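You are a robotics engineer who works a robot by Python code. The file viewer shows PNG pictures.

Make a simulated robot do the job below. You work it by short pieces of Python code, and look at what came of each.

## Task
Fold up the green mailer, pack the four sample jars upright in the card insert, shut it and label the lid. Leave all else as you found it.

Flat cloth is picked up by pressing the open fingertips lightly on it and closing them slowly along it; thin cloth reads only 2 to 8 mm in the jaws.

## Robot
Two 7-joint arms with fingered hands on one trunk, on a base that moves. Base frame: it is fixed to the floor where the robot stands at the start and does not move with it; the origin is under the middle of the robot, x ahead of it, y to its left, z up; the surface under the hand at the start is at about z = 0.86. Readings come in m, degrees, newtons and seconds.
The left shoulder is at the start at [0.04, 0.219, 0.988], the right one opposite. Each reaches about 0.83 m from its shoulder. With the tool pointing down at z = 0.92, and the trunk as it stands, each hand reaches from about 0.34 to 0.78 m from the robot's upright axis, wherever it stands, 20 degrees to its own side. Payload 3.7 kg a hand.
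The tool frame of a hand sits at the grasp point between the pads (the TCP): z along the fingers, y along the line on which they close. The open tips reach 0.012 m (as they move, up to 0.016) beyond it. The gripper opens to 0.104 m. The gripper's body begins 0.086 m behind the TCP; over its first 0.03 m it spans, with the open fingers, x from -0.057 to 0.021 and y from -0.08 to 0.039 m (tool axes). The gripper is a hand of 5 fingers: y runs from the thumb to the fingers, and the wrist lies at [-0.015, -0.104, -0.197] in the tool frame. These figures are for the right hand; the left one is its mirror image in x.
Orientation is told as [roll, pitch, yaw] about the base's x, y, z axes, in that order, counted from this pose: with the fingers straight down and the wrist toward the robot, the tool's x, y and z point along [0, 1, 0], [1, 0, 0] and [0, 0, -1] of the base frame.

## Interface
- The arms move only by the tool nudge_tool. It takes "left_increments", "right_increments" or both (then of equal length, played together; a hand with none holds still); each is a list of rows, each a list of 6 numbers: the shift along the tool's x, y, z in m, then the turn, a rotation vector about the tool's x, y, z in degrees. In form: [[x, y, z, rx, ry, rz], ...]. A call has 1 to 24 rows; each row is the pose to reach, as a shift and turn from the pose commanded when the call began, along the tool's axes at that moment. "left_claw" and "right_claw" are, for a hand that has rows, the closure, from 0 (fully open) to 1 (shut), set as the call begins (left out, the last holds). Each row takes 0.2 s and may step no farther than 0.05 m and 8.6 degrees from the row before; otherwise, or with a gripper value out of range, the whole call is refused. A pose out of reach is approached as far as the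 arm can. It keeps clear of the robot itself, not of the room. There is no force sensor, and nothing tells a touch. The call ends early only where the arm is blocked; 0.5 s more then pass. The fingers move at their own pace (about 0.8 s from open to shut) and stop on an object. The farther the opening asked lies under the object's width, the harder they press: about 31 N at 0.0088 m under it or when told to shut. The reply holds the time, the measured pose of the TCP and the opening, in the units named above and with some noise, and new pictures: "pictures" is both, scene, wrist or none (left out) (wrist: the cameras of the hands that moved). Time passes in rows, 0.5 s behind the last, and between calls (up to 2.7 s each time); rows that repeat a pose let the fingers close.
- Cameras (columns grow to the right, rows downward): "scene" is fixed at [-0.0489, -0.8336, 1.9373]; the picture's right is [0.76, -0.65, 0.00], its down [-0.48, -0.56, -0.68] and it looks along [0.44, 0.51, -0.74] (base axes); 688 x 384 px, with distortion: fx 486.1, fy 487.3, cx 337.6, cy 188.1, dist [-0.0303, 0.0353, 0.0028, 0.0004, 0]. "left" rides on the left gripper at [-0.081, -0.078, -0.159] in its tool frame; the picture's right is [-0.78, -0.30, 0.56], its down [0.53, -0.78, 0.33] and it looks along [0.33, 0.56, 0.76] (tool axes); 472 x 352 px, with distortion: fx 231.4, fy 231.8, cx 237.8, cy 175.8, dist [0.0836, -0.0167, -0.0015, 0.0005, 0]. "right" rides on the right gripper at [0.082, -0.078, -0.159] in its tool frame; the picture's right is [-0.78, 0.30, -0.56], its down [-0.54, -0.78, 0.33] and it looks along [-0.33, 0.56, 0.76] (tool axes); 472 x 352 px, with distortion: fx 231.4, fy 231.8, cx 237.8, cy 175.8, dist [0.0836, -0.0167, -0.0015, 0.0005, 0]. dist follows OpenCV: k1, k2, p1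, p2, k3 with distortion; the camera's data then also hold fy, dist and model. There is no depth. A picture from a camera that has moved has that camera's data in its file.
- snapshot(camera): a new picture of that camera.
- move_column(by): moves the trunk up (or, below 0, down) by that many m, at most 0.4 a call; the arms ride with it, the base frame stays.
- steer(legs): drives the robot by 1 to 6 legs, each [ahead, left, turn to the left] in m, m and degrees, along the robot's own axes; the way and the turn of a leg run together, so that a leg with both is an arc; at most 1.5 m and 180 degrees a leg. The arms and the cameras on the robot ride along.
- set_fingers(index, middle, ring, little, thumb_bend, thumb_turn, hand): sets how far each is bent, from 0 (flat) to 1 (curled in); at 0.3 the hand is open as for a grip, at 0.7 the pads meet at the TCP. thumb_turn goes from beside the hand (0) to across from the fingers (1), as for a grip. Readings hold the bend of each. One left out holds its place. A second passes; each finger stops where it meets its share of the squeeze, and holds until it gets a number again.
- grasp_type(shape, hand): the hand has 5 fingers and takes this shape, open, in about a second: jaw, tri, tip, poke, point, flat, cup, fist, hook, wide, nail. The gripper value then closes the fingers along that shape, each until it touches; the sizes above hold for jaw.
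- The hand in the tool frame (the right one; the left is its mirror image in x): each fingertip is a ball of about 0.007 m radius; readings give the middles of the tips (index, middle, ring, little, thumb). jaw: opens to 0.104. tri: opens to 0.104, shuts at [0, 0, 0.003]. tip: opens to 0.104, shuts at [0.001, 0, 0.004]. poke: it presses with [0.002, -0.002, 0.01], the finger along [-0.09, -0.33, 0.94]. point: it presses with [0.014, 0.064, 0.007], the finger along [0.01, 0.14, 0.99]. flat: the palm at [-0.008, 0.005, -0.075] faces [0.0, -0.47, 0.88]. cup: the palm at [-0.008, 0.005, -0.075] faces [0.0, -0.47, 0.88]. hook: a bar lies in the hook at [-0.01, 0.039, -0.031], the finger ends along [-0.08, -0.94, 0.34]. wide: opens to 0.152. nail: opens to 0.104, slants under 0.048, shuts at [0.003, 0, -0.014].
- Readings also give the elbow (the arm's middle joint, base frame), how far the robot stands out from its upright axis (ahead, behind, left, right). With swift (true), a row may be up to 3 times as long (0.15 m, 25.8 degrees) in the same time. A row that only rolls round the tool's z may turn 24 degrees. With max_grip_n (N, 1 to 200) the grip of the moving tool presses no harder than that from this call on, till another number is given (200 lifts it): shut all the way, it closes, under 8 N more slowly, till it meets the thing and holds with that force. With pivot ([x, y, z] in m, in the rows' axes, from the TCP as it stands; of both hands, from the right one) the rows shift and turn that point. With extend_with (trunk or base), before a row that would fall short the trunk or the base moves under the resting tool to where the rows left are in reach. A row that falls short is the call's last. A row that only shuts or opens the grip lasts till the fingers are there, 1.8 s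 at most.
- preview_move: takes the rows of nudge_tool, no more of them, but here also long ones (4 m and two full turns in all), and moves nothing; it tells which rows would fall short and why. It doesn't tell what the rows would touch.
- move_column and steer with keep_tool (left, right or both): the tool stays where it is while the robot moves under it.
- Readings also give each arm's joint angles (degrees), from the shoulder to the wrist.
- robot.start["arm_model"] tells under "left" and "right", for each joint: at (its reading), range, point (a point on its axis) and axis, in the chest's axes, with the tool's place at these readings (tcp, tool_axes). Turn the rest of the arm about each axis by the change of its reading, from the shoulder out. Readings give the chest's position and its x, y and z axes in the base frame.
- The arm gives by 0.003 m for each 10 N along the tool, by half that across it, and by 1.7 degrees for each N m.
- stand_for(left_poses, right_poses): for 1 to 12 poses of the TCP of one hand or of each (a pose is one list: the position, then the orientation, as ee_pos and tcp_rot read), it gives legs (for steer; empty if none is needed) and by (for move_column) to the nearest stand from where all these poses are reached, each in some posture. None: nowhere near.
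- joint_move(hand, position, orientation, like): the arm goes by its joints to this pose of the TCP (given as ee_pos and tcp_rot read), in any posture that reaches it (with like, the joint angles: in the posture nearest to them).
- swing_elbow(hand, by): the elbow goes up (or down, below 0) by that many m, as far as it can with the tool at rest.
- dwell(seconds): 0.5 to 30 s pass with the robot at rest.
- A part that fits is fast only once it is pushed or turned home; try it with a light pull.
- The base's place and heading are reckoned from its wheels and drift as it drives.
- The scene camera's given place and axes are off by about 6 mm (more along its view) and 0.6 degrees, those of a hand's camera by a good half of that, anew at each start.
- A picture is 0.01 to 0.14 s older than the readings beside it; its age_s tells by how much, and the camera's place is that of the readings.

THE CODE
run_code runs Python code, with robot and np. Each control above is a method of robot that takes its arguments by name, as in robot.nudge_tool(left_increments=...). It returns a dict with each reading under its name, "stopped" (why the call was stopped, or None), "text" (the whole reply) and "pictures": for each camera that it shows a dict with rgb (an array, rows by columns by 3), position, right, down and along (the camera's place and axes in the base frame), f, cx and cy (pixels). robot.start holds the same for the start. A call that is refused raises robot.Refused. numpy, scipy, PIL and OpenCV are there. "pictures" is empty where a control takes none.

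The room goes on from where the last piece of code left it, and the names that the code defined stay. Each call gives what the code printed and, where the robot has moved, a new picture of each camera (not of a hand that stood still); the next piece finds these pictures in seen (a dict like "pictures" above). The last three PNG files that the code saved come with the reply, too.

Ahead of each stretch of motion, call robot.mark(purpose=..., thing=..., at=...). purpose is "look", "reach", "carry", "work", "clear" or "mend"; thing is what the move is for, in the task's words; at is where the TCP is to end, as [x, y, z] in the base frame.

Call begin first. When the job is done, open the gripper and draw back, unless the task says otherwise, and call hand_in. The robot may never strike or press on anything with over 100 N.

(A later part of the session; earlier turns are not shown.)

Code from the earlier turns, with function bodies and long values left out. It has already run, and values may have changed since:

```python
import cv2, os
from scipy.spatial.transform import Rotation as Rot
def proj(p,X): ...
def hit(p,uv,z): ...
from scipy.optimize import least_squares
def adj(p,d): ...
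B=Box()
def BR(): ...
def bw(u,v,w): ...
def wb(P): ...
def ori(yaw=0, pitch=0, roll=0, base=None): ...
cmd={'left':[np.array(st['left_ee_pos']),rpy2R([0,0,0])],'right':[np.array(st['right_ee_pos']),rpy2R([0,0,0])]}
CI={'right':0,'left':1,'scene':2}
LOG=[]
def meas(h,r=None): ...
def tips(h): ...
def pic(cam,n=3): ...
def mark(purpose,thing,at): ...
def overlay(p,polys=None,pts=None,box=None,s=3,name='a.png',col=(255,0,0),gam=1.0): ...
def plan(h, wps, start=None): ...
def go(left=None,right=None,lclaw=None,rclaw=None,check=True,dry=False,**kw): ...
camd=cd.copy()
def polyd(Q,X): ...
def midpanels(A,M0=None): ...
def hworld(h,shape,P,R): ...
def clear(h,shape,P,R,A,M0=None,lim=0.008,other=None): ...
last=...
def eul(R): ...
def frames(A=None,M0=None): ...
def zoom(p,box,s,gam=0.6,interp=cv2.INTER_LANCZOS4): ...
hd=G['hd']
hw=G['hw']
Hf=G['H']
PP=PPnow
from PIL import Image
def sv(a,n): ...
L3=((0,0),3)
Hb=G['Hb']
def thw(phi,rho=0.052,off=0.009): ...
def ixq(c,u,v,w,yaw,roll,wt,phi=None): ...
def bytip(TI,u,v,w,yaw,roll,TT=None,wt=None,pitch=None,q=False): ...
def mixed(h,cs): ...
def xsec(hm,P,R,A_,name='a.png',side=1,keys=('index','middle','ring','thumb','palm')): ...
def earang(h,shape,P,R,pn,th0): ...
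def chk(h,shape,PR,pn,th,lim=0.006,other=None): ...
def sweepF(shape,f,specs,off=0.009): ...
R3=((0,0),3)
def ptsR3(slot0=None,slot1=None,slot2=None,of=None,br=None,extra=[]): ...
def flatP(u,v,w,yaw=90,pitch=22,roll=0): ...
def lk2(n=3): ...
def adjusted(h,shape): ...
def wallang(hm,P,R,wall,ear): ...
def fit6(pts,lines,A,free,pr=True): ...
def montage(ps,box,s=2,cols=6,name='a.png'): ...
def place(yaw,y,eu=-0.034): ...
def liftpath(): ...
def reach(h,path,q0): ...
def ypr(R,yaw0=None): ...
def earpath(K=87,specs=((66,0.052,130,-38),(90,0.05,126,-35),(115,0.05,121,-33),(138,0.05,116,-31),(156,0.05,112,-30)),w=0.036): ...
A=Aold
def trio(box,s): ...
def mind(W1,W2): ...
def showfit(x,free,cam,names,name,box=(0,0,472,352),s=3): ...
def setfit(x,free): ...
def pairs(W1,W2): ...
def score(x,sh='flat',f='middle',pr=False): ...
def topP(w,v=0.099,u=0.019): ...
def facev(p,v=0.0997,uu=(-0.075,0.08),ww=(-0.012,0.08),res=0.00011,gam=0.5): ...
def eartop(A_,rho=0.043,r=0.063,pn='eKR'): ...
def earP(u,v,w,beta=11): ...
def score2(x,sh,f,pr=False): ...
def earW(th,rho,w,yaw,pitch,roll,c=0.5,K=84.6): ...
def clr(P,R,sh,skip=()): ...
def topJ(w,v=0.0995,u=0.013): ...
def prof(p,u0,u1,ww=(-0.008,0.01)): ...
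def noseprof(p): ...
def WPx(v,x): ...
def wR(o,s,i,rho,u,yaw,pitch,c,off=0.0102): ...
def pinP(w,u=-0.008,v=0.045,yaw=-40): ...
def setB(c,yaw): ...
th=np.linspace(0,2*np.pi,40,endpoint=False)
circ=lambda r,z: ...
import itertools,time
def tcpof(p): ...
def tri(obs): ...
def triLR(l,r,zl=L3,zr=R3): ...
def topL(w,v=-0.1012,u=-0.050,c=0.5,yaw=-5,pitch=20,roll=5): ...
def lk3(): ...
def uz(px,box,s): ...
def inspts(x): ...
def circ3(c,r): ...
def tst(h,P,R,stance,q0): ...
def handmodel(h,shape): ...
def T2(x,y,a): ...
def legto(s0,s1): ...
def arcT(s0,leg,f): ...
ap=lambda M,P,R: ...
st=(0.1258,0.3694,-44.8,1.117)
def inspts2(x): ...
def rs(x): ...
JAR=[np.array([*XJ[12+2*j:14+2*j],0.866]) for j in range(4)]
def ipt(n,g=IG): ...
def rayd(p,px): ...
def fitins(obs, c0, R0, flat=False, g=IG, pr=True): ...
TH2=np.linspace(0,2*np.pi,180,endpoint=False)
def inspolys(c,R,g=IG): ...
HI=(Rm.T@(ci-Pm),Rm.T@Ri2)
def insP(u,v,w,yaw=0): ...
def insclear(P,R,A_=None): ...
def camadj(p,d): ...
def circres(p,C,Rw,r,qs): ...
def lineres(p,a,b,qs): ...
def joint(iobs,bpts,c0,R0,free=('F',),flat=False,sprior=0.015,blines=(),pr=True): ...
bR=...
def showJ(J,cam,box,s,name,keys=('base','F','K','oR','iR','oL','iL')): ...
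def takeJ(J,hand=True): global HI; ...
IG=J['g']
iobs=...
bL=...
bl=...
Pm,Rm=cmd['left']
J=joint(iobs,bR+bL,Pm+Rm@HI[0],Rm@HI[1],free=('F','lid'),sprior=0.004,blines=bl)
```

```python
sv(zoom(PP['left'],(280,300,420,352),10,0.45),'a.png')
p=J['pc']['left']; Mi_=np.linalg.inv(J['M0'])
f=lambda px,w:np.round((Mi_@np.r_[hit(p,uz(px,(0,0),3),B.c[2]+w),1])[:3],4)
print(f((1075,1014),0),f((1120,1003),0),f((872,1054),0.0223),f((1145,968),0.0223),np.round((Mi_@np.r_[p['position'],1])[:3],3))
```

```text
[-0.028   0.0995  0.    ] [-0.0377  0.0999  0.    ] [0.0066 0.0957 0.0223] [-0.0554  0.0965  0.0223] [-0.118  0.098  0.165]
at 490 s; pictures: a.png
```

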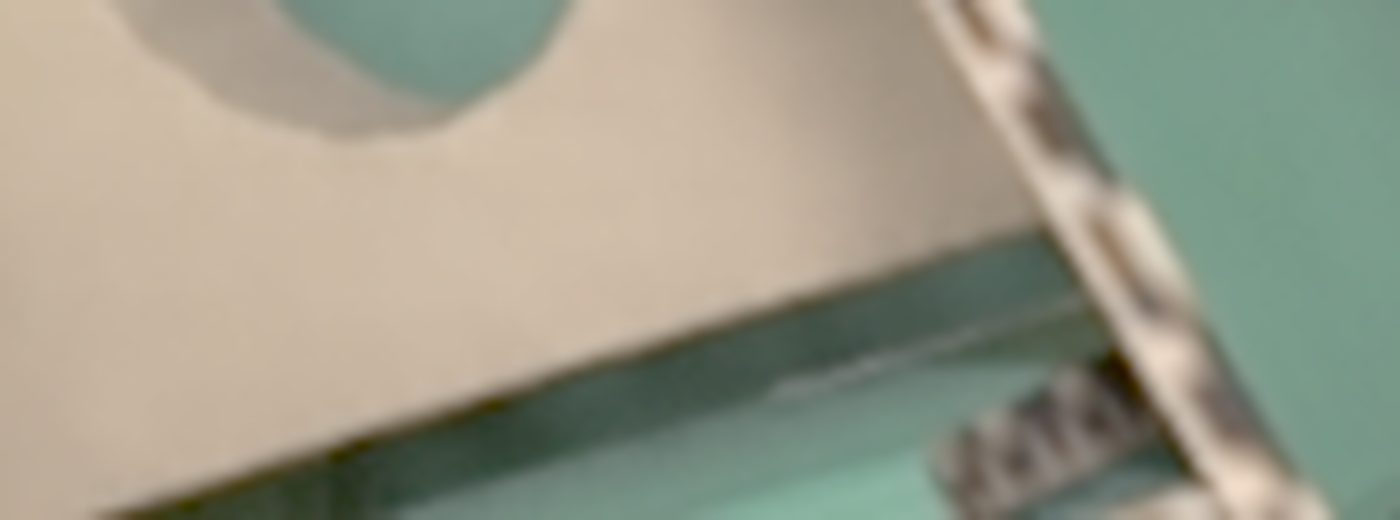

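```python
takeJ(J)
Pf,Rf=insP(0.002,0,-0.0012)
go(left=[(*insP(0.002,0,0.003),1),(Pf,Rf,2)])
mark('clear','card insert',Pf+[0,0,0.07])
go(left=[(Pf,Rf,1)],lclaw=0.75)
JR,JH=0.0215,0.0505
def cyld(X,c,r=JR,h=JH):
    dr=np.linalg.norm(X[:,:2]-c[:2],axis=1)-r; dz=X[:,2]-(c[2]+h)
    return np.where(dz<0,dr,np.where(dr<0,dz,np.hypot(dr,dz)))-X[:,3]
def jarP(c,R,hz=0.042): return np.array(c)+[0,0,hz]-R@np.array([0.0003,0,0.0062])
HOLE={'NL':(-1,1),'NR':(-1,-1),'FL':(1,1),'FR':(1,-1)}
hole=lambda n:bw(0.002+HOLE[n][0]*IG['hu'],HOLE[n][1]*IG['hv'],0)
Wr=hworld('right',0.6,*meas('right'))
tabQ=np.array([bw(0.002+a,0,b) for a,b in((-.025,.017),(.025,.017),(.025,.043),(-.025,.043))])
for n in HOLE:
    print(n)
    for yaw in [-20,-35,-50,-65,-80,-95]:
        o_=[]
        for roll in [0,10]:
            R=ori(yaw,5,roll); P=jarP(hole(n),R); W_=hworld('left',('tri',0.48),P,R); X=np.vstack(list(W_.values()))
            cl=clear('left',('tri',0.48),P,R,A,lim=0.05)
            oj=min((round(float(cyld(X,hole(m)).min())*1000),m) for m in HOLE if m!=n)
            o_.append('%s %s tab%d R%d %s'%(cl[0],oj,(polyd(tabQ,X[:,:3])-X[:,3]-0.0025).min()*1000,mind(W_,Wr)*1000,tst('left',P,R,st,last['left_joint angles'])))
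        print('  ',yaw,' | '.join(o_))
```

```text
left tcp [0.5368 0.0853 0.8942] box [-0.0005 -0.0041  0.0331] err mm [-1.   1.1 -1. ] deg [-0.1  0.   0. ] gap 0.0025 bend [0.7, 0.71, 1.0, 1.0, 0.66, 1.0] q [ 66  45 -67 111  70 -57 -12]
left tcp [0.5363 0.0831 0.8966] box [-0.0001 -0.0063  0.0355] err mm [-0.5 -1.1  1.4] deg [-0.1 -0.1 -0.1] gap 0.0277 bend [0.6, 0.6, 0.95, 0.97, 0.58, 1.0] q [ 66  45 -67 111  70 -57 -12]
NL
   -20 (-1, 'thumb11', 'F') (-1, 'FL') tab31 R202 13(e130) | (-3, 'thumb11', 'F') (0, 'FL') tab30 R181 15(e128)
   -35 (3, 'thumb11', 'F') (3, 'FL') tab24 R216 13(e130) | (1, 'thumb11', 'F') (4, 'FL') tab23 R204 13(e130)
   -50 (2, 'thumb11', 'iL') (10, 'FL') tab19 R213 16(e127) | (5, 'thumb11', 'sL') (11, 'FL') tab18 R203 13(e130)
   -65 (-3, 'thumb11', 'iL') (19, 'FL') tab15 R211 21(e122) | (-1, 'thumb11', 'iL') (19, 'FL') tab15 R204 15(e128)
   -80 (-7, 'thumb11', 'iL') (25, 'FL') tab15 R209 27(e116) | (-6, 'thumb11', 'iL') (29, 'FL') tab15 R208 20(e123)
   -95 (-7, 'thumb11', 'iL') (27, 'FL') tab14 R210 34(e109) | (-8, 'thumb11', 'iL') (34, 'FL') tab14 R209 26(e117)
NR
   -20 (-1, 'thumb11', 'F') (-1, 'FR') tab41 R106 23(e113) | (-3, 'thumb11', 'F') (0, 'FR') tab49 R94 20(e108)
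   -35 (3, 'thumb11', 'F') (3, 'FR') tab42 R103 29(e114) | (1, 'thumb11', 'F') (4, 'FR') tab43 R90 26(e113)
   -50 (1, 'index7', 'iR') (10, 'FR') tab33 R99 30(e113) | (-2, 'index6', 'iR') (11, 'FR') tab34 R89 29(e114)
   -65 (-3, 'index7', 'iR') (19, 'FR') tab24 R97 33(e110) | (-5, 'index7', 'iR') (19, 'FR') tab25 R89 29(e114)
   -80 (-4, 'index7', 'iR') (25, 'FR') tab16 R96 39(e104) | (-5, 'index7', 'iR') (29, 'FR') tab17 R93 32(e111)
   -95 (-5, 'middle7', 'iR') (27, 'FR') tab12 R97 46(e97) | (-4, 'middle7', 'iR') (34, 'FR') tab13 R97 38(e105)
FL
   -20 (-4, 'middle4', 'lid') (2, 'NL') tab45 R181 25(e118) | (-2, 'middle7', 'lid') (1, 'NL') tab44 R154 24(e117)
   -35 (-8, 'palm15', 'lid') (10, 'NL') tab36 R215 26(e117) | (0, 'middle11', 'K') (7, 'NL') tab35 R194 25(e118)
   -50 (-12, 'palm15', 'lid') (19, 'NL') tab27 R228 29(e114) | (0, 'palm15', 'lid') (16, 'NL') tab26 R216 25(e118)
   -65 (-13, 'palm15', 'lid') (29, 'NL') tab20 R225 35(e108) | (-1, 'thumb11', 'iL') (26, 'NL') tab19 R215 29(e114)
   -80 (-11, 'palm15', 'lid') (38, 'NL') tab15 R223 42(e101) | (-6, 'thumb11', 'iL') (36, 'NL') tab14 R217 34(e109)
   -95 (-8, 'palm18', 'lid') (35, 'NL') tab15 R221 46(e92) | (-8, 'thumb11', 'iL') (34, 'NL') tab15 R220 41(e102)
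FR
   -20 (-4, 'middle4', 'lid') (2, 'NR') tab36 R71 28(e102) | (-2, 'middle7', 'lid') (1, 'NR') tab37 R49 23(e98)
   -35 (-8, 'palm15', 'lid') (10, 'NR') tab27 R104 37(e103) | (0, 'middle11', 'K') (7, 'NR') tab28 R87 31(e102)
   -50 (-12, 'palm15', 'lid') (19, 'NR') tab20 R125 42(e101) | (-2, 'index6', 'iR') (16, 'NR') tab21 R112 40(e103)
   -65 (-13, 'palm15', 'lid') (29, 'NR') tab15 R121 47(e96) | (-5, 'index7', 'iR') (26, 'NR') tab16 R110 42(e101)
   -80 (-11, 'palm15', 'lid') (38, 'NR') tab12 R118 53(e90) | (-5, 'index7', 'iR') (36, 'NR') tab13 R110 46(e97)
   -95 (-16, 'wrist1', 'tuck') (35, 'NR') tab14 R117 48(e81) | (-4, 'middle7', 'iR') (34, 'NR') tab13 R112 52(e91)
at 493 s; pictures: scene, left
```

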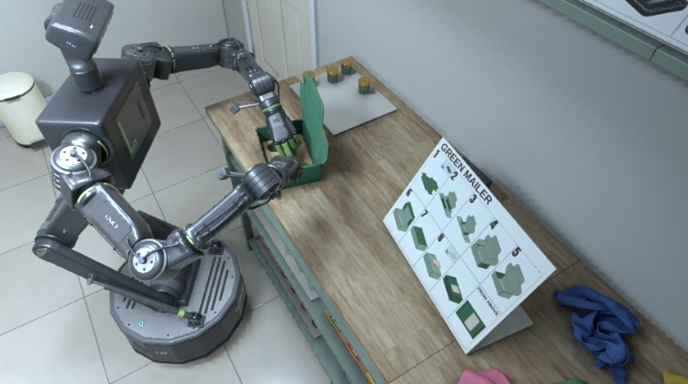

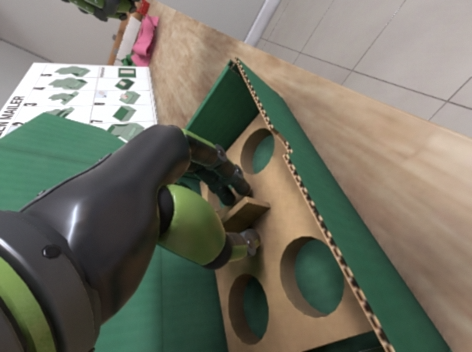

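```python
lk2(6)
PN=midpanels(A); PNk=[k for k in PN if k in('F','K','lid','iL','iR','sL','sR','fL','fR','tuck')]
def score(n,R,others,c=0.52,hz=0.044):
    P=jarP(hole(n),R,hz); X=np.vstack(list(hworld('left',('tri',c),P,R).values()))
    d=[(float((polyd(PN[k],X[:,:3])-X[:,3]-0.0015).min()),k) for k in PNk]+[(float(cyld(X,hole(m)).min()),m) for m in others]
    return min(d)
t0=time.time()
for n,others in [('FR',[]),('FL',[]),('NR',['FR']),('NL',['FL']),('FR',['NR']),('FL',['NL']),('NR',[]),('NL',[])]:
    o_=[]
    for yaw in range(-70,-19,5):
        for pitch in [-8,-3,2,7,12]:
            for roll in [-8,0,8,15,22]:
                s=score(n,ori(yaw,pitch,roll),others); o_.append((round(s[0]*1000,1),s[1],yaw,pitch,roll))
    o_.sort(reverse=True); print(n,others,o_[:7])
print(time.time()-t0)
```

```text
FR [] [(4.3, 'sR', -45, 12, 8), (4.0, 'K', -40, 12, 8), (3.7, 'K', -35, 12, 15), (3.6, 'K', -30, 12, 22), (3.5, 'sR', -40, 12, 15), (3.2, 'K', -35, 12, 8), (3.1, 'K', -25, 12, 22)]
FL [] [(7.6, 'K', -50, 12, 22), (7.2, 'K', -55, -3, 22), (7.1, 'iL', -55, 2, 22), (6.7, 'K', -50, 7, 22), (6.4, 'lid', -60, -8, 22), (6.3, 'iL', -60, -3, 22), (6.2, 'K', -45, 12, 22)]
NR ['FR'] [(7.7, 'sR', -45, 12, -8), (6.4, 'F', -40, 12, -8), (6.3, 'iR', -45, 7, -8), (6.1, 'sR', -50, 12, -8), (5.8, 'F', -40, 7, 0), (5.7, 'F', -45, 12, 0), (5.6, 'FR', -40, 7, -8)]
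NL ['FL'] [(9.8, 'iL', -50, -8, 15), (9.4, 'iL', -50, -8, 8), (9.1, 'FL', -45, -8, 15), (9.0, 'F', -50, -3, 15), (8.8, 'F', -50, -8, 22), (8.7, 'FL', -45, -3, 8), (8.4, 'FL', -45, -8, 8)]
FR ['NR'] [(4.3, 'sR', -45, 12, 8), (4.0, 'K', -40, 12, 8), (3.7, 'K', -35, 12, 15), (3.5, 'sR', -40, 12, 15), (3.2, 'K', -35, 12, 8), (3.0, 'iR', -50, 12, 8), (2.9, 'iR', -35, 12, 22)]
FL ['NL'] [(7.6, 'K', -50, 12, 22), (7.2, 'K', -55, -3, 22), (7.1, 'iL', -55, 2, 22), (6.7, 'K', -50, 7, 22), (6.4, 'lid', -60, -8, 22), (6.3, 'iL', -60, -3, 22), (6.2, 'K', -45, 12, 22)]
NR [] [(8.6, 'F', -30, -8, -8), (8.2, 'F', -40, 7, -8), (7.8, 'iR', -35, -3, -8), (7.7, 'sR', -45, 12, -8), (7.6, 'F', -35, 2, -8), (7.5, 'F', -30, -3, -8), (7.3, 'F', -25, -8, -8)]
NL [] [(11.3, 'F', -40, -8, 0), (11.2, 'F', -45, -8, 8), (10.1, 'F', -35, -8, -8), (9.8, 'iL', -50, -8, 15), (9.7, 'iL', -40, -8, -8), (9.7, 'iL', -45, -8, 0), (9.6, 'F', -35, -8, 0)]
20.712222576141357
at 493 s; pictures: a.png, b.png, c.png
```

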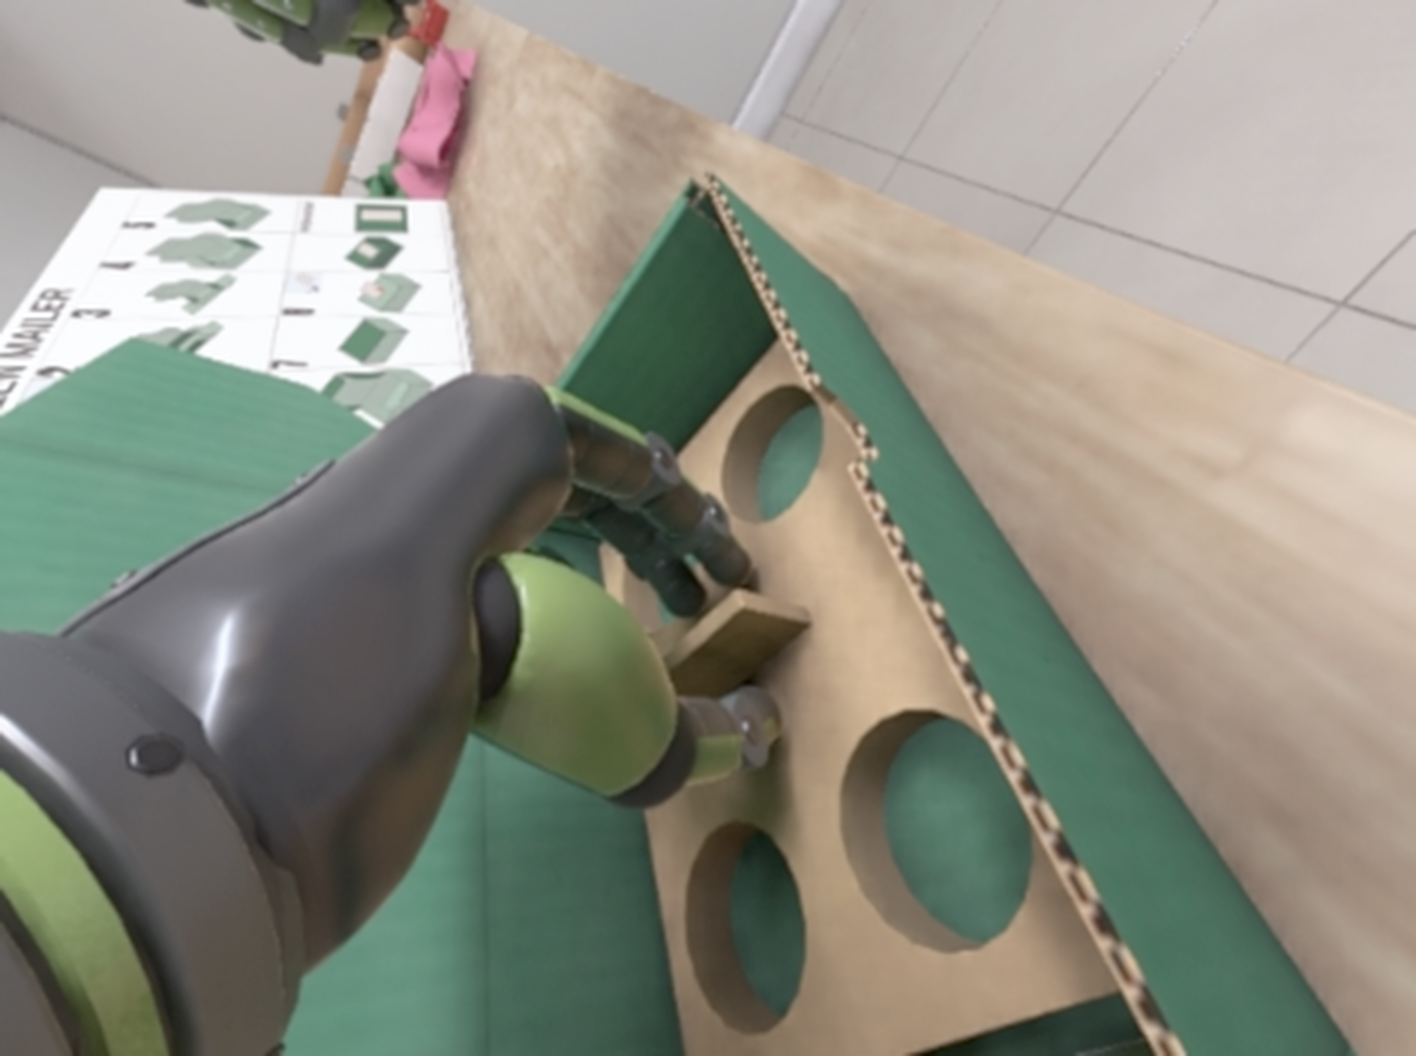

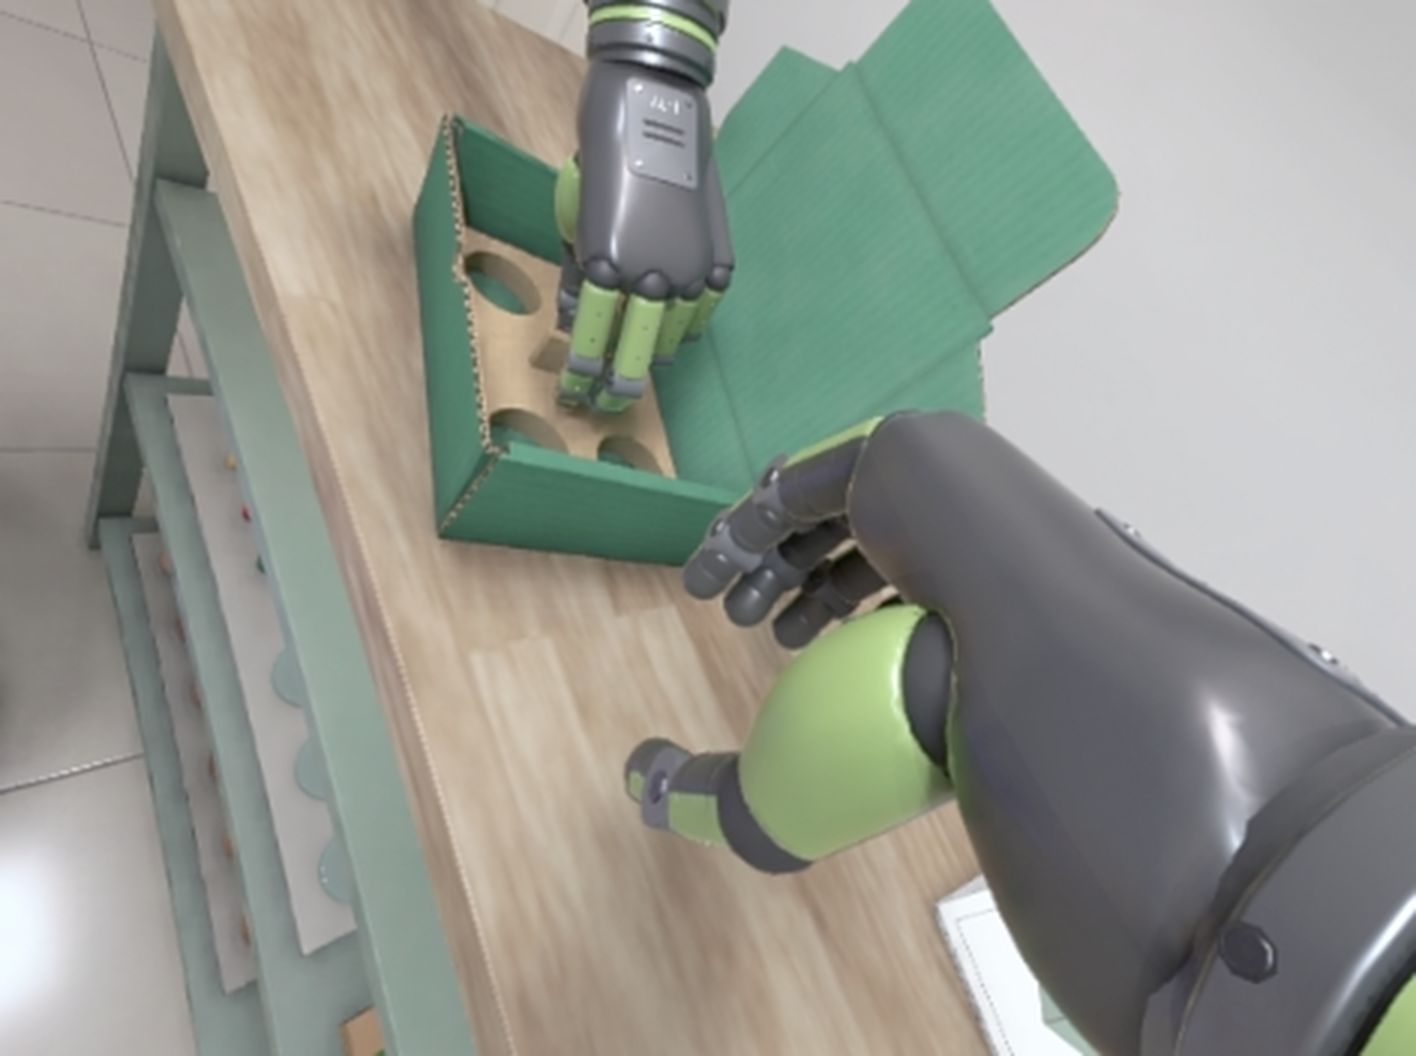

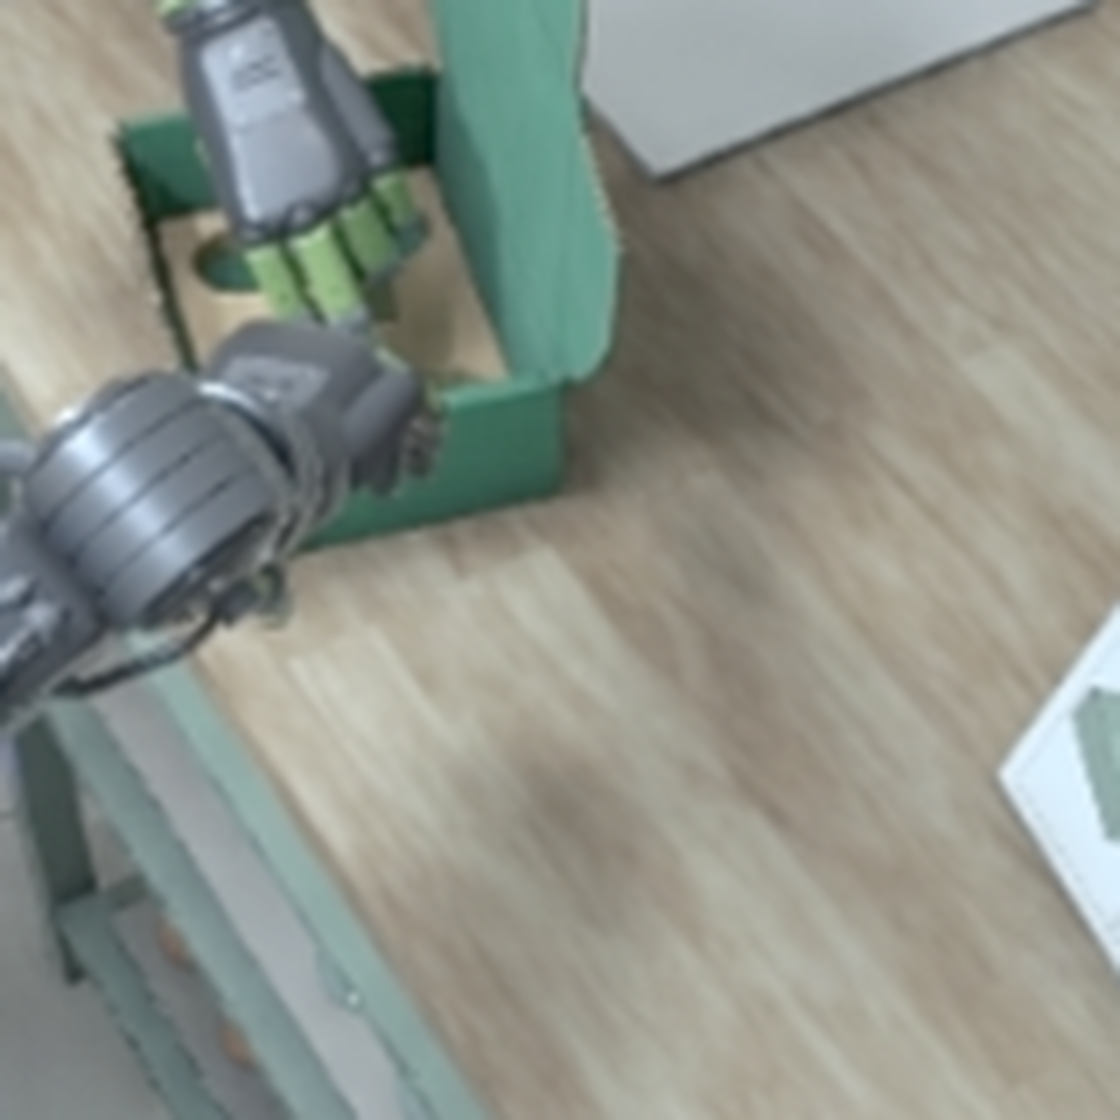

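```python
iobs=[('left',(0,0),3,{},dict(hNR=[(722,466),(795,385),(823,425),(758,523)],hNL=[(840,805),(922,709),(1032,835),(955,952)],hFL=[(685,915),(742,823),(805,935),(755,1034)]),{('tNL','tFL'):[(910,1054),(1118,992)],('tFL','tFR'):[(646,815),(684,1050)],('tNR','tFR'):[(680,452),(776,343)]}),
('right',(0,0),3,{},dict(hNR=[(491,418),(512,409),(566,447)],hFR=[(597,450),(615,436),(661,470)],hNL=[(466,263),(483,252),(541,303),(528,315)]),{('tNL','tFL'):[(468,227),(560,268)],('tFL','tFR'):[(654,385),(676,476)]})]
bL=[('left','F',-(hd+Hf),-0.105,-0.0015,(710,176),L3),('left','F',-(hd+Hf),-0.011,-0.0015,(815,382),L3),('left','F',-(hd+Hf),0.011,-0.0015,(856,466),L3)]
bl=[('left','F',(-(hd+Hf),-0.1,-0.0015),(-(hd+Hf),0.1,-0.0015),[(1165,1050),(1085,885),(945,630)],L3),('left','base',(-hd-0.0015,-0.1,-0.0015),(-hd-0.0015,0.1,-0.0015),[(880,345),(1350,1048)],L3)]
J=joint(iobs,bR+bL,bw(0.002,0,0),BR(),free=('F','lid'),sprior=0.003,blines=bl,flat=True)
from scipy.spatial import ConvexHull
def capmask(p):
    hsv=cv2.cvtColor(p['rgb'].astype(np.uint8),cv2.COLOR_RGB2HSV).astype(float)
    return (hsv[...,0]>12)&(hsv[...,0]<27)&(hsv[...,1]>128)&(hsv[...,2]>45)
idx=[i for i,p in enumerate(LOG) if p['cam']=='left' and 478<p['clock']<485]; print([(i,LOG[i]['clock']) for i in idx])
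ims=[]
for i in idx[:2]:
    im=LOG[i]['rgb'].copy().astype(np.uint8); m=capmask(LOG[i]); im2=im.copy(); im2[m]=[255,0,0]; ims.append(np.hstack([im[200:,100:420],im2[200:,100:420]]))
Image.fromarray(cv2.resize(np.vstack(ims),None,fx=2,fy=2)).save('a.png')
```

```text
box d [0.8 0.4] 0.12 {'F': 84.3, 'lid': 1.3} | insert in box [ 1.7 -1.3  0. ] rot [ 0.   -0.   -0.01] scale 1.0005
cams [[0.2, 0.0, -0.3, -0.0, 0.2, 0.0], [-0.2, -0.0, -0.5, -0.1, 0.2, 0.0]] rms 0.46 big [(47, 1.7)]
[(630, 478.7), (633, 480.8), (634, 483.6)]
at 493 s; pictures: a.png
```

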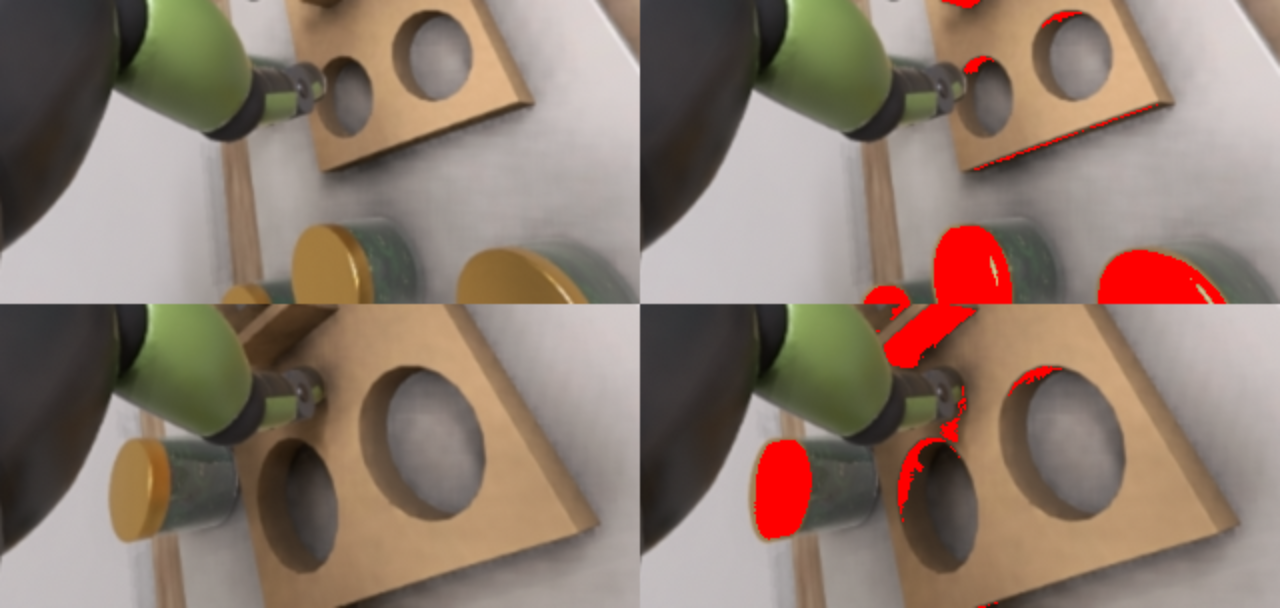

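```python
takeJ(J,hand=False); INSB=J['rel'].copy()
hole=lambda n:bw(INSB[0]+HOLE[n][0]*IG['hu'],INSB[1]+HOLE[n][1]*IG['hv'],0)
from scipy.ndimage import map_coordinates
JG=dict(r=0.0215,h=0.0505,ch=0.011,rb=0.020)
TH3=np.linspace(0,2*np.pi,72,endpoint=False)
def capX(c,g,Rj=np.eye(3)):
    ring=lambda r,z:np.c_[r*np.cos(TH3),r*np.sin(TH3),np.full(len(TH3),z)]
    return c+np.vstack([ring(g['r']-0.0015,g['h']),ring(g['r'],g['h']-0.0018),ring(g['r'],g['h']-g['ch'])])@Rj.T
def capedges(p,c,g,Rj=np.eye(3),rng=6):
    Q=proj(p,capX(c,g,Rj)); hv=ConvexHull(Q).vertices; im=p['rgb'].astype(float)
    gold=(im[...,0]-im[...,2])/(im.sum(2)/3+40); out=[]; cen=Q[hv].mean(0); s=np.arange(-rng,rng+.01,0.25)
    for a,i in enumerate(hv):
        t_=Q[hv[(a+1)%len(hv)]]-Q[hv[a-1]]; n=np.array([t_[1],-t_[0]])/np.linalg.norm(t_); n*=np.sign(n@(Q[i]-cen))
        S=Q[i]+s[:,None]*n
        if S[:,0].min()<1 or S[:,1].min()<1 or S[:,0].max()>im.shape[1]-2 or S[:,1].max()>im.shape[0]-2: continue
        RB=map_coordinates(im[...,0]-im[...,2],S.T[::-1],order=1); gv=map_coordinates(gold,S.T[::-1],order=1); gr=-np.gradient(np.convolve(RB,np.ones(5)/5,'same')); gr[:3]=0;gr[-3:]=0; j=gr.argmax()
        if gr[j]>1.5 and gv[max(j-8,0)]>0.42 and gv[min(j+8,len(s)-1)]<0.38: out.append((i,S[j],n))
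    return out
def fitjar(ps,c0,g=None,free='xy',Rj=np.eye(3),show=None):
    g=dict(g or JG); c=np.array(c0,float)
    for rng in (9,5,3):
        E=[(p,capedges(p,c,g,Rj,rng)) for p in ps]
        def unp(x):
            c2=c.copy();g2=dict(g)
            for k,v in zip(free,x):
                if k in 'xyz': c2['xyz'.index(k)]+=v
                else: g2[{'r':'r','c':'ch'}[k]]+=v
            return c2,g2
        def rs(x):
            c2,g2=unp(x); r=[]
            for p,e in E:
                Q=proj(p,capX(c2,g2,Rj)); r+=[float((q-Q[i])@n) for i,q,n in e]
            return np.r_[r,np.array(x)*30]
        s_=least_squares(rs,np.zeros(len(free)),x_scale=0.001,loss='soft_l1',f_scale=0.5); c,g=unp(s_.x)
    print('jar',np.round(c,4),{k:round(v,4) for k,v in g.items()},'n',[len(e) for p,e in E],'rms',round(float(np.sqrt(np.mean(s_.fun**2))),2))
    return c,g
def jarpolys(c,g=None,Rj=np.eye(3),n=''):
    g=g or JG; ring=lambda r,z:c+np.c_[r*np.cos(th),r*np.sin(th),np.full(len(th),z)]@Rj.T
    return {n+'t':ring(g['r'],g['h']-0.001),n+'m':ring(g['r'],g['h']-g['ch']),n+'b':ring(g['rb'],0)}
pA=adj(LOG[630],camd[CI['left']]); pB=adj(LOG[633],camd[CI['left']]); pC=adj(LOG[634],camd[CI['left']])
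c4,g4=fitjar([pB],JAR[3],free='xyzc')
c4,g4=fitjar([pB,pC],JAR[3],free='xyzrc')
c1,_=fitjar([pA],JAR[0],g4); c2,_=fitjar([pA],JAR[1],g4); c3,_=fitjar([pA],JAR[2],g4)
overlay(pB,jarpolys(c4,g4),box=(140,250,240,335),s=9,name='a.png')
po={}; [po.update(jarpolys(c,g4,n=str(i))) for i,c in enumerate((c1,c2,c3))]; overlay(pA,po,box=(200,295,440,352),s=5,name='b.png')
```

```text
jar [0.9556 0.1861 0.8689] {'r': 0.0215, 'h': 0.0505, 'ch': np.float64(0.0107), 'rb': 0.02} n [76] rms 0.29
jar [0.9594 0.1843 0.8668] {'r': np.float64(0.022), 'h': 0.0505, 'ch': np.float64(0.0107), 'rb': 0.02} n [76, 37] rms 0.28
jar [0.8332 0.3464 0.866 ] {'r': np.float64(0.022), 'h': 0.0505, 'ch': np.float64(0.0107), 'rb': 0.02} n [29] rms 0.34
jar [0.9177 0.3103 0.866 ] {'r': np.float64(0.022), 'h': 0.0505, 'ch': np.float64(0.0107), 'rb': 0.02} n [46] rms 0.35
jar [0.9917 0.3148 0.866 ] {'r': np.float64(0.022), 'h': 0.0505, 'ch': np.float64(0.0107), 'rb': 0.02} n [17] rms 0.4
at 493 s; pictures: a.png, b.png
```

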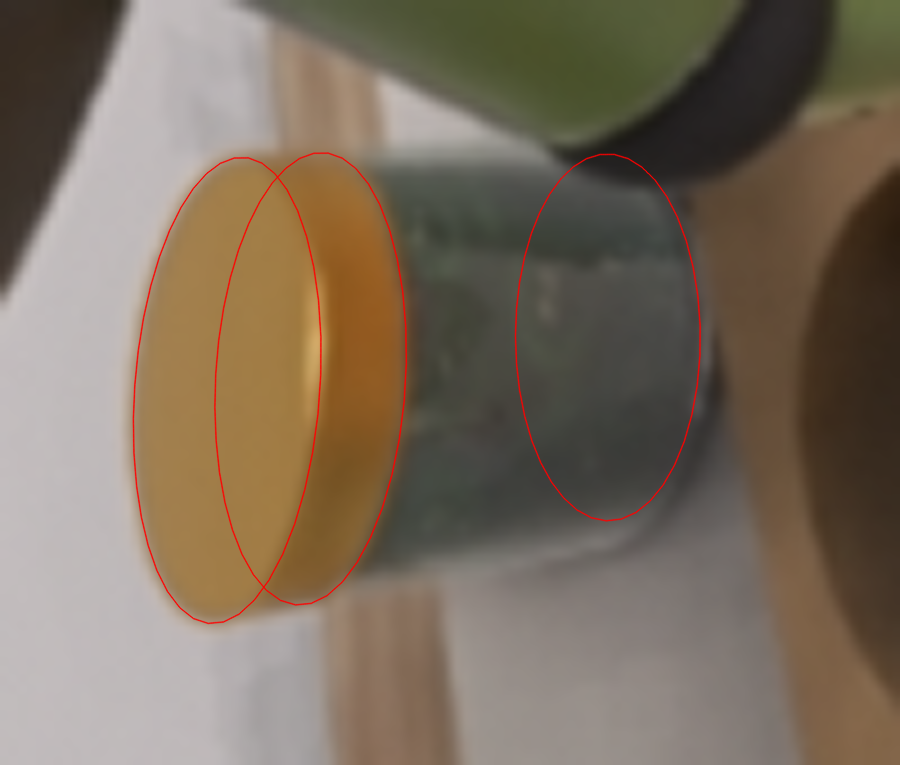

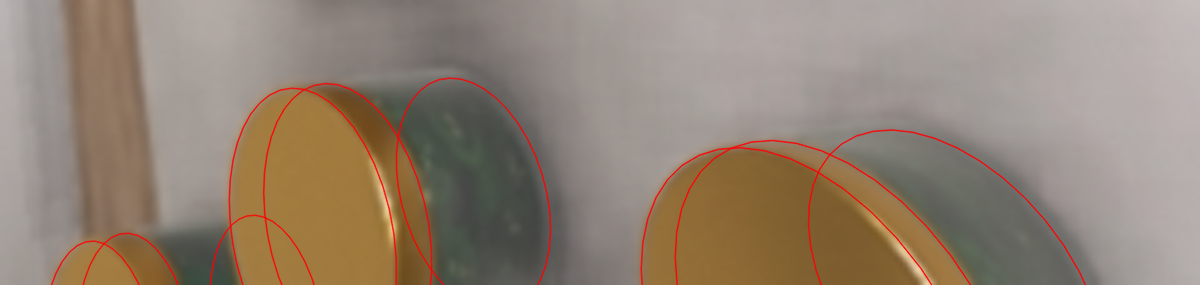

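```python
JG=dict(r=0.022,h=0.051,ch=0.0107,rb=0.0215); JR,JH=0.022,0.051
JAR=[np.array([c[0],c[1],0.866]) for c in (c1,c2,c3,c4)]
def chk(W_,c,held=None,skip=()):
    # clearance of hand (and held jar) to card and standing jars
    out=[]; q=last['left_joint angles']; pl=plan('left',W_); PN=midpanels(A); Wr=hworld('right',0.6,*meas('right'))
    for P,R in pl:
        W1=hworld('left',('tri',c),P,R); X=np.vstack(list(W1.values()))
        if held is not None:
            cj=P+R@held[0]; Rj=R@held[1]; X=np.vstack([X,np.c_[cj+np.c_[0.0215*np.cos(th),0.0215*np.sin(th),np.zeros(len(th))]@Rj.T,np.zeros(len(th))]])
        d=[(float((polyd(PN[k],X[:,:3])-X[:,3]-0.0015).min()),k) for k in PNk]+[(float(cyld(X,cj_).min()),'J%d'%(j+1)) for j,cj_ in enumerate(JAR) if j not in skip]+[(float(mind(W1,Wr))-0.02,'Rhand')]
        m=min(d); out.append('%d%s'%(m[0]*1000,m[1]))
    print(' '.join(out)); print(reach('left',pl,q))
def pickpose(j,yawW,pitch,roll,hz): R=ori(yawW,pitch,roll,base=0); return jarP(JAR[j],R,hz),R
Pp,Rp=pickpose(3,-35,12,8,0.0405); print(np.round(wb(Pp),3),eul(Rp))
P0,R0_=cmd['left']; u0=wb(P0)
WL=[(bw(u0[0]-0.002,u0[1],0.075),ori(-88,3,15),2),(bw(-0.01,0.05,0.108),ori(-76,6,13)),(bw(0.0,0.17,0.115),ori(-55,9,10),0.045),(bw(0.07,0.255,0.115),ori(-35,11,8),0.045),(bw(0.2,0.275,0.112),ori(-20,12,8),0.045),(Pp+[-0.02,0.012,0.052],Rp,0.045),(Pp+[-0.002,0.001,0.024],Rp,1),(Pp,Rp,2)]
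chk(WL,0.36)
```

```text
[0.343 0.256 0.051] [-11.1  12.    8. ]
43iR 46iR 33sL 26sL 30sL 37sL 46sL 35fL 37fL 59fL 70fL 67J1 54J1 55fL 45J4 42J4 14J4 12J4 10J4
('33 32 27 22 17 14 12 15 18 21 30 39 48 52 54 54 44 43 42', array([ 74,  38, -56,  44,  45, -51,  14]))
at 493 s; pictures: none, as the robot has not moved
```

```python
mark('reach','sample jar',Pp)
go(left=WL,lclaw=0.36)
PP['left']=pic('left',4); cj,_=fitjar([PP['left']],JAR[3])
Pm,Rm=meas('left'); print('jar in tool',np.round(Rm.T@(cj+[0,0,0.0405]-Pm),4),last['left_fingertips'])
po={}; [po.update(jarpolys(c,n=str(i))) for i,c in enumerate(JAR[:3]+[cj])]
overlay(PP['left'],po,pts=list(tips('left')),s=3,name='a.png',gam=0.8)
```

```text
left tcp [0.9577 0.1844 0.912 ] box [0.3433 0.2568 0.0509] err mm [-0.2  0.3 -0.5] deg [ 0.1  0.1 -0.1] gap 0.0678 bend [0.44, 0.45, 0.95, 0.96, 0.44, 0.99] q [ 75  40 -59  46  47 -50  16]
jar [0.9582 0.1866 0.866 ] {'r': 0.022, 'h': 0.051, 'ch': 0.0107, 'rb': 0.0215} n [66] rms 0.64
jar in tool [ 0.0014 -0.002   0.0054] [[-0.0089, 0.0397, 0.0036], [0.0087, 0.04, 0.0044], [0.0251, -0.0074, -0.056], [0.0364, -0.0088, -0.0623], [0.0007, -0.0405, 0.003]]
at 498 s; pictures: scene, left, a.png
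```

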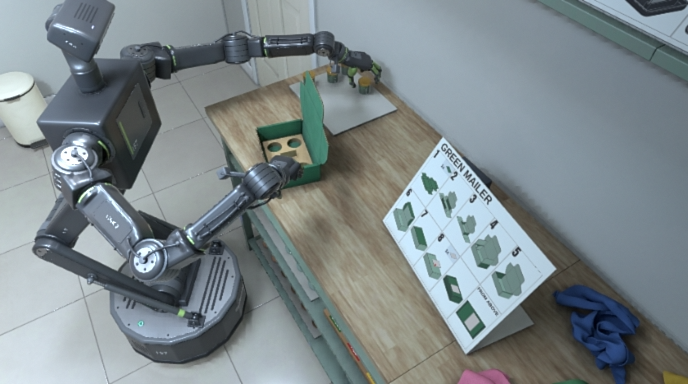

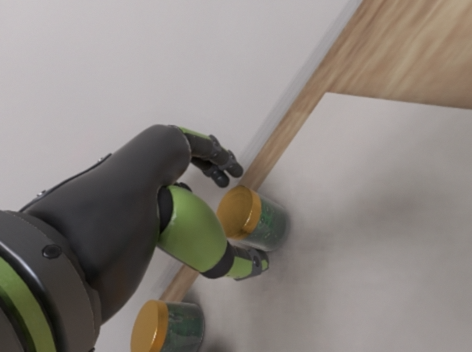

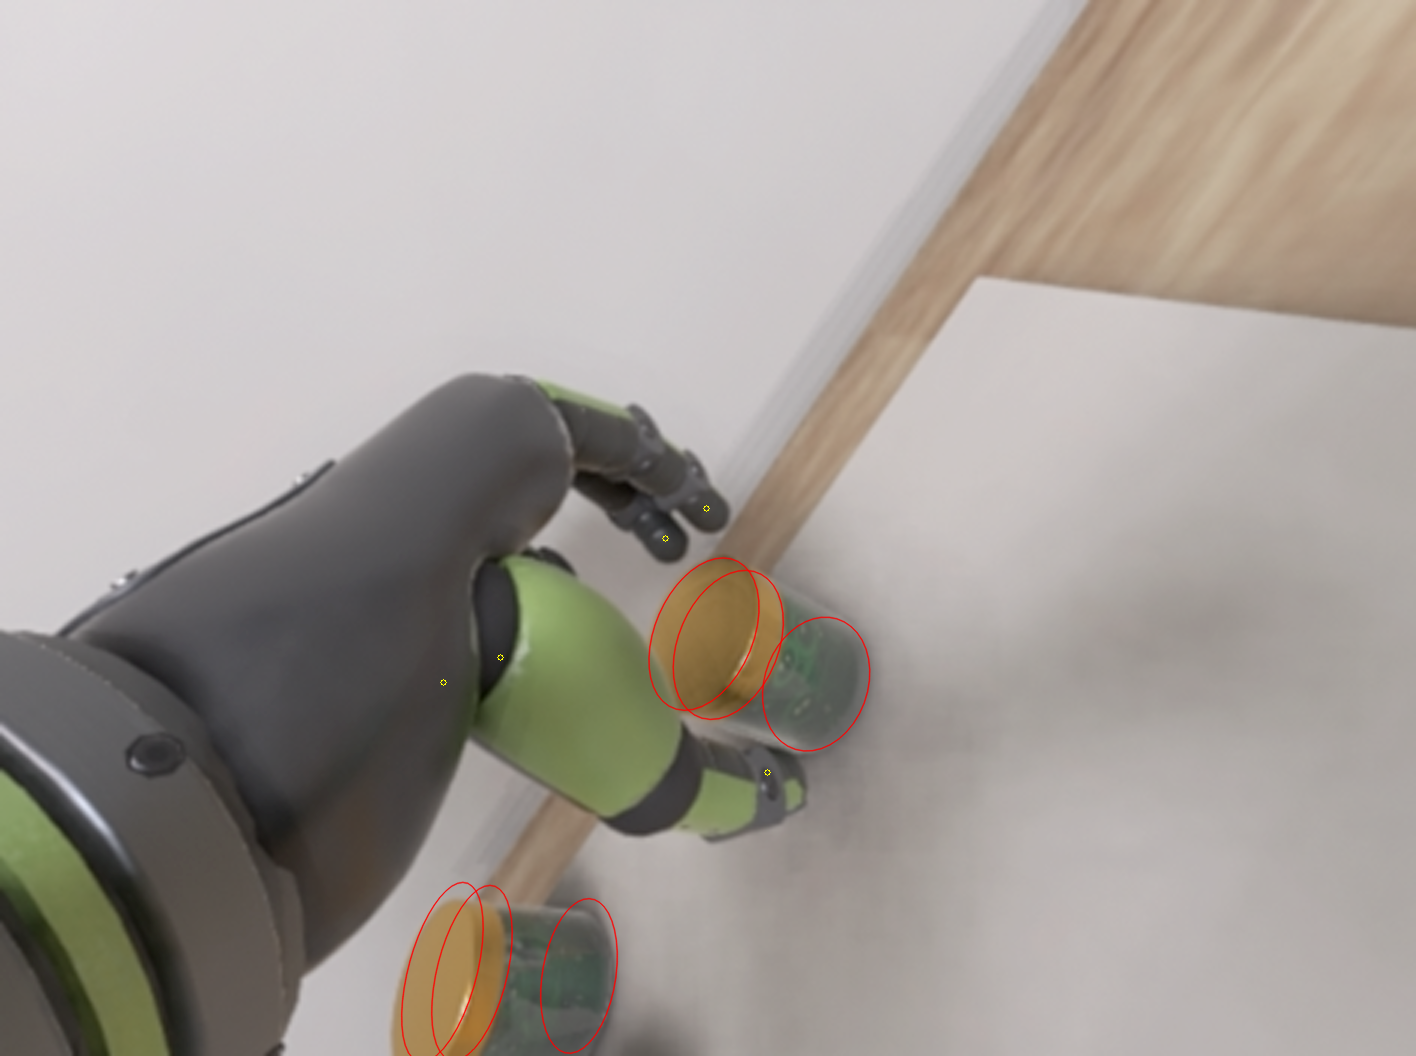

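```python
JAR[2],_=fitjar([PP['left']],JAR[2]+[0,0.004,0]); JAR[3]=cj
Pp2=Pp+Rp@[0.0007,-0.0015,0]+[0,0,-0.002]
go(left=[(Pp2,Rp,2)],lclaw=1.0,max_grip_n=12)
print(last['left_fingertips'])
PP['left']=pic('left',4); cj,_=fitjar([PP['left']],JAR[3]); Pm,Rm=meas('left'); HJ0=(Rm.T@(cj-Pm),Rm.T); pgrip=PP['left']
overlay(PP['left'],jarpolys(cj),box=(190,140,320,280),s=8,name='a.png',gam=0.7)
mark('carry','sample jar',hole('FR')+[0,0,0.045])
go(left=[(Pp2+[0,0,0.012],Rp,1),(Pp2+[-0.006,0.002,0.045],Rp,1),(Pp2+[-0.03,0.01,0.08],Rp,1)])
print(last['left_fingertips'])
PP['left']=pic('left',4); Pm,Rm=meas('left')
overlay(PP['left'],jarpolys(Pm+Rm@HJ0[0],Rj=Rm@HJ0[1]),box=(190,140,320,280),s=8,name='b.png',gam=0.7)
```

```text
jar [0.9906 0.32   0.866 ] {'r': 0.022, 'h': 0.051, 'ch': 0.0107, 'rb': 0.0215} n [55] rms 0.33
left tcp [0.9578 0.1861 0.9097] box [0.3427 0.2584 0.0486] err mm [ 0.6  0.9 -0.5] deg [-0.1  0.1 -0. ] gap 0.0497 bend [0.51, 0.52, 0.95, 0.96, 0.49, 1.0] q [ 75  40 -59  47  47 -50  16]
[[-0.008, 0.0318, 0.0048], [0.0099, 0.0302, 0.0045], [0.0251, -0.0074, -0.056], [0.0364, -0.0088, -0.0623], [0.0001, -0.0343, 0.0031]]
jar [0.9588 0.1869 0.866 ] {'r': 0.022, 'h': 0.051, 'ch': 0.0107, 'rb': 0.0215} n [62] rms 0.45
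left tcp [0.926  0.1948 0.9908] box [0.3101 0.2534 0.1297] err mm [-0.5 -1.   0.6] deg [-0.1  0.1 -0. ] gap 0.0351 bend [0.58, 0.59, 1.0, 1.0, 0.55, 1.0] q [ 80  46 -59  62  48 -63  21]
[[-0.007, 0.0234, 0.004], [0.0096, 0.0215, 0.0035], [0.0249, -0.0067, -0.0639], [0.0363, -0.0072, -0.068], [-0.0005, -0.0282, 0.0029]]
at 500 s; pictures: scene, left, a.png, b.png
```

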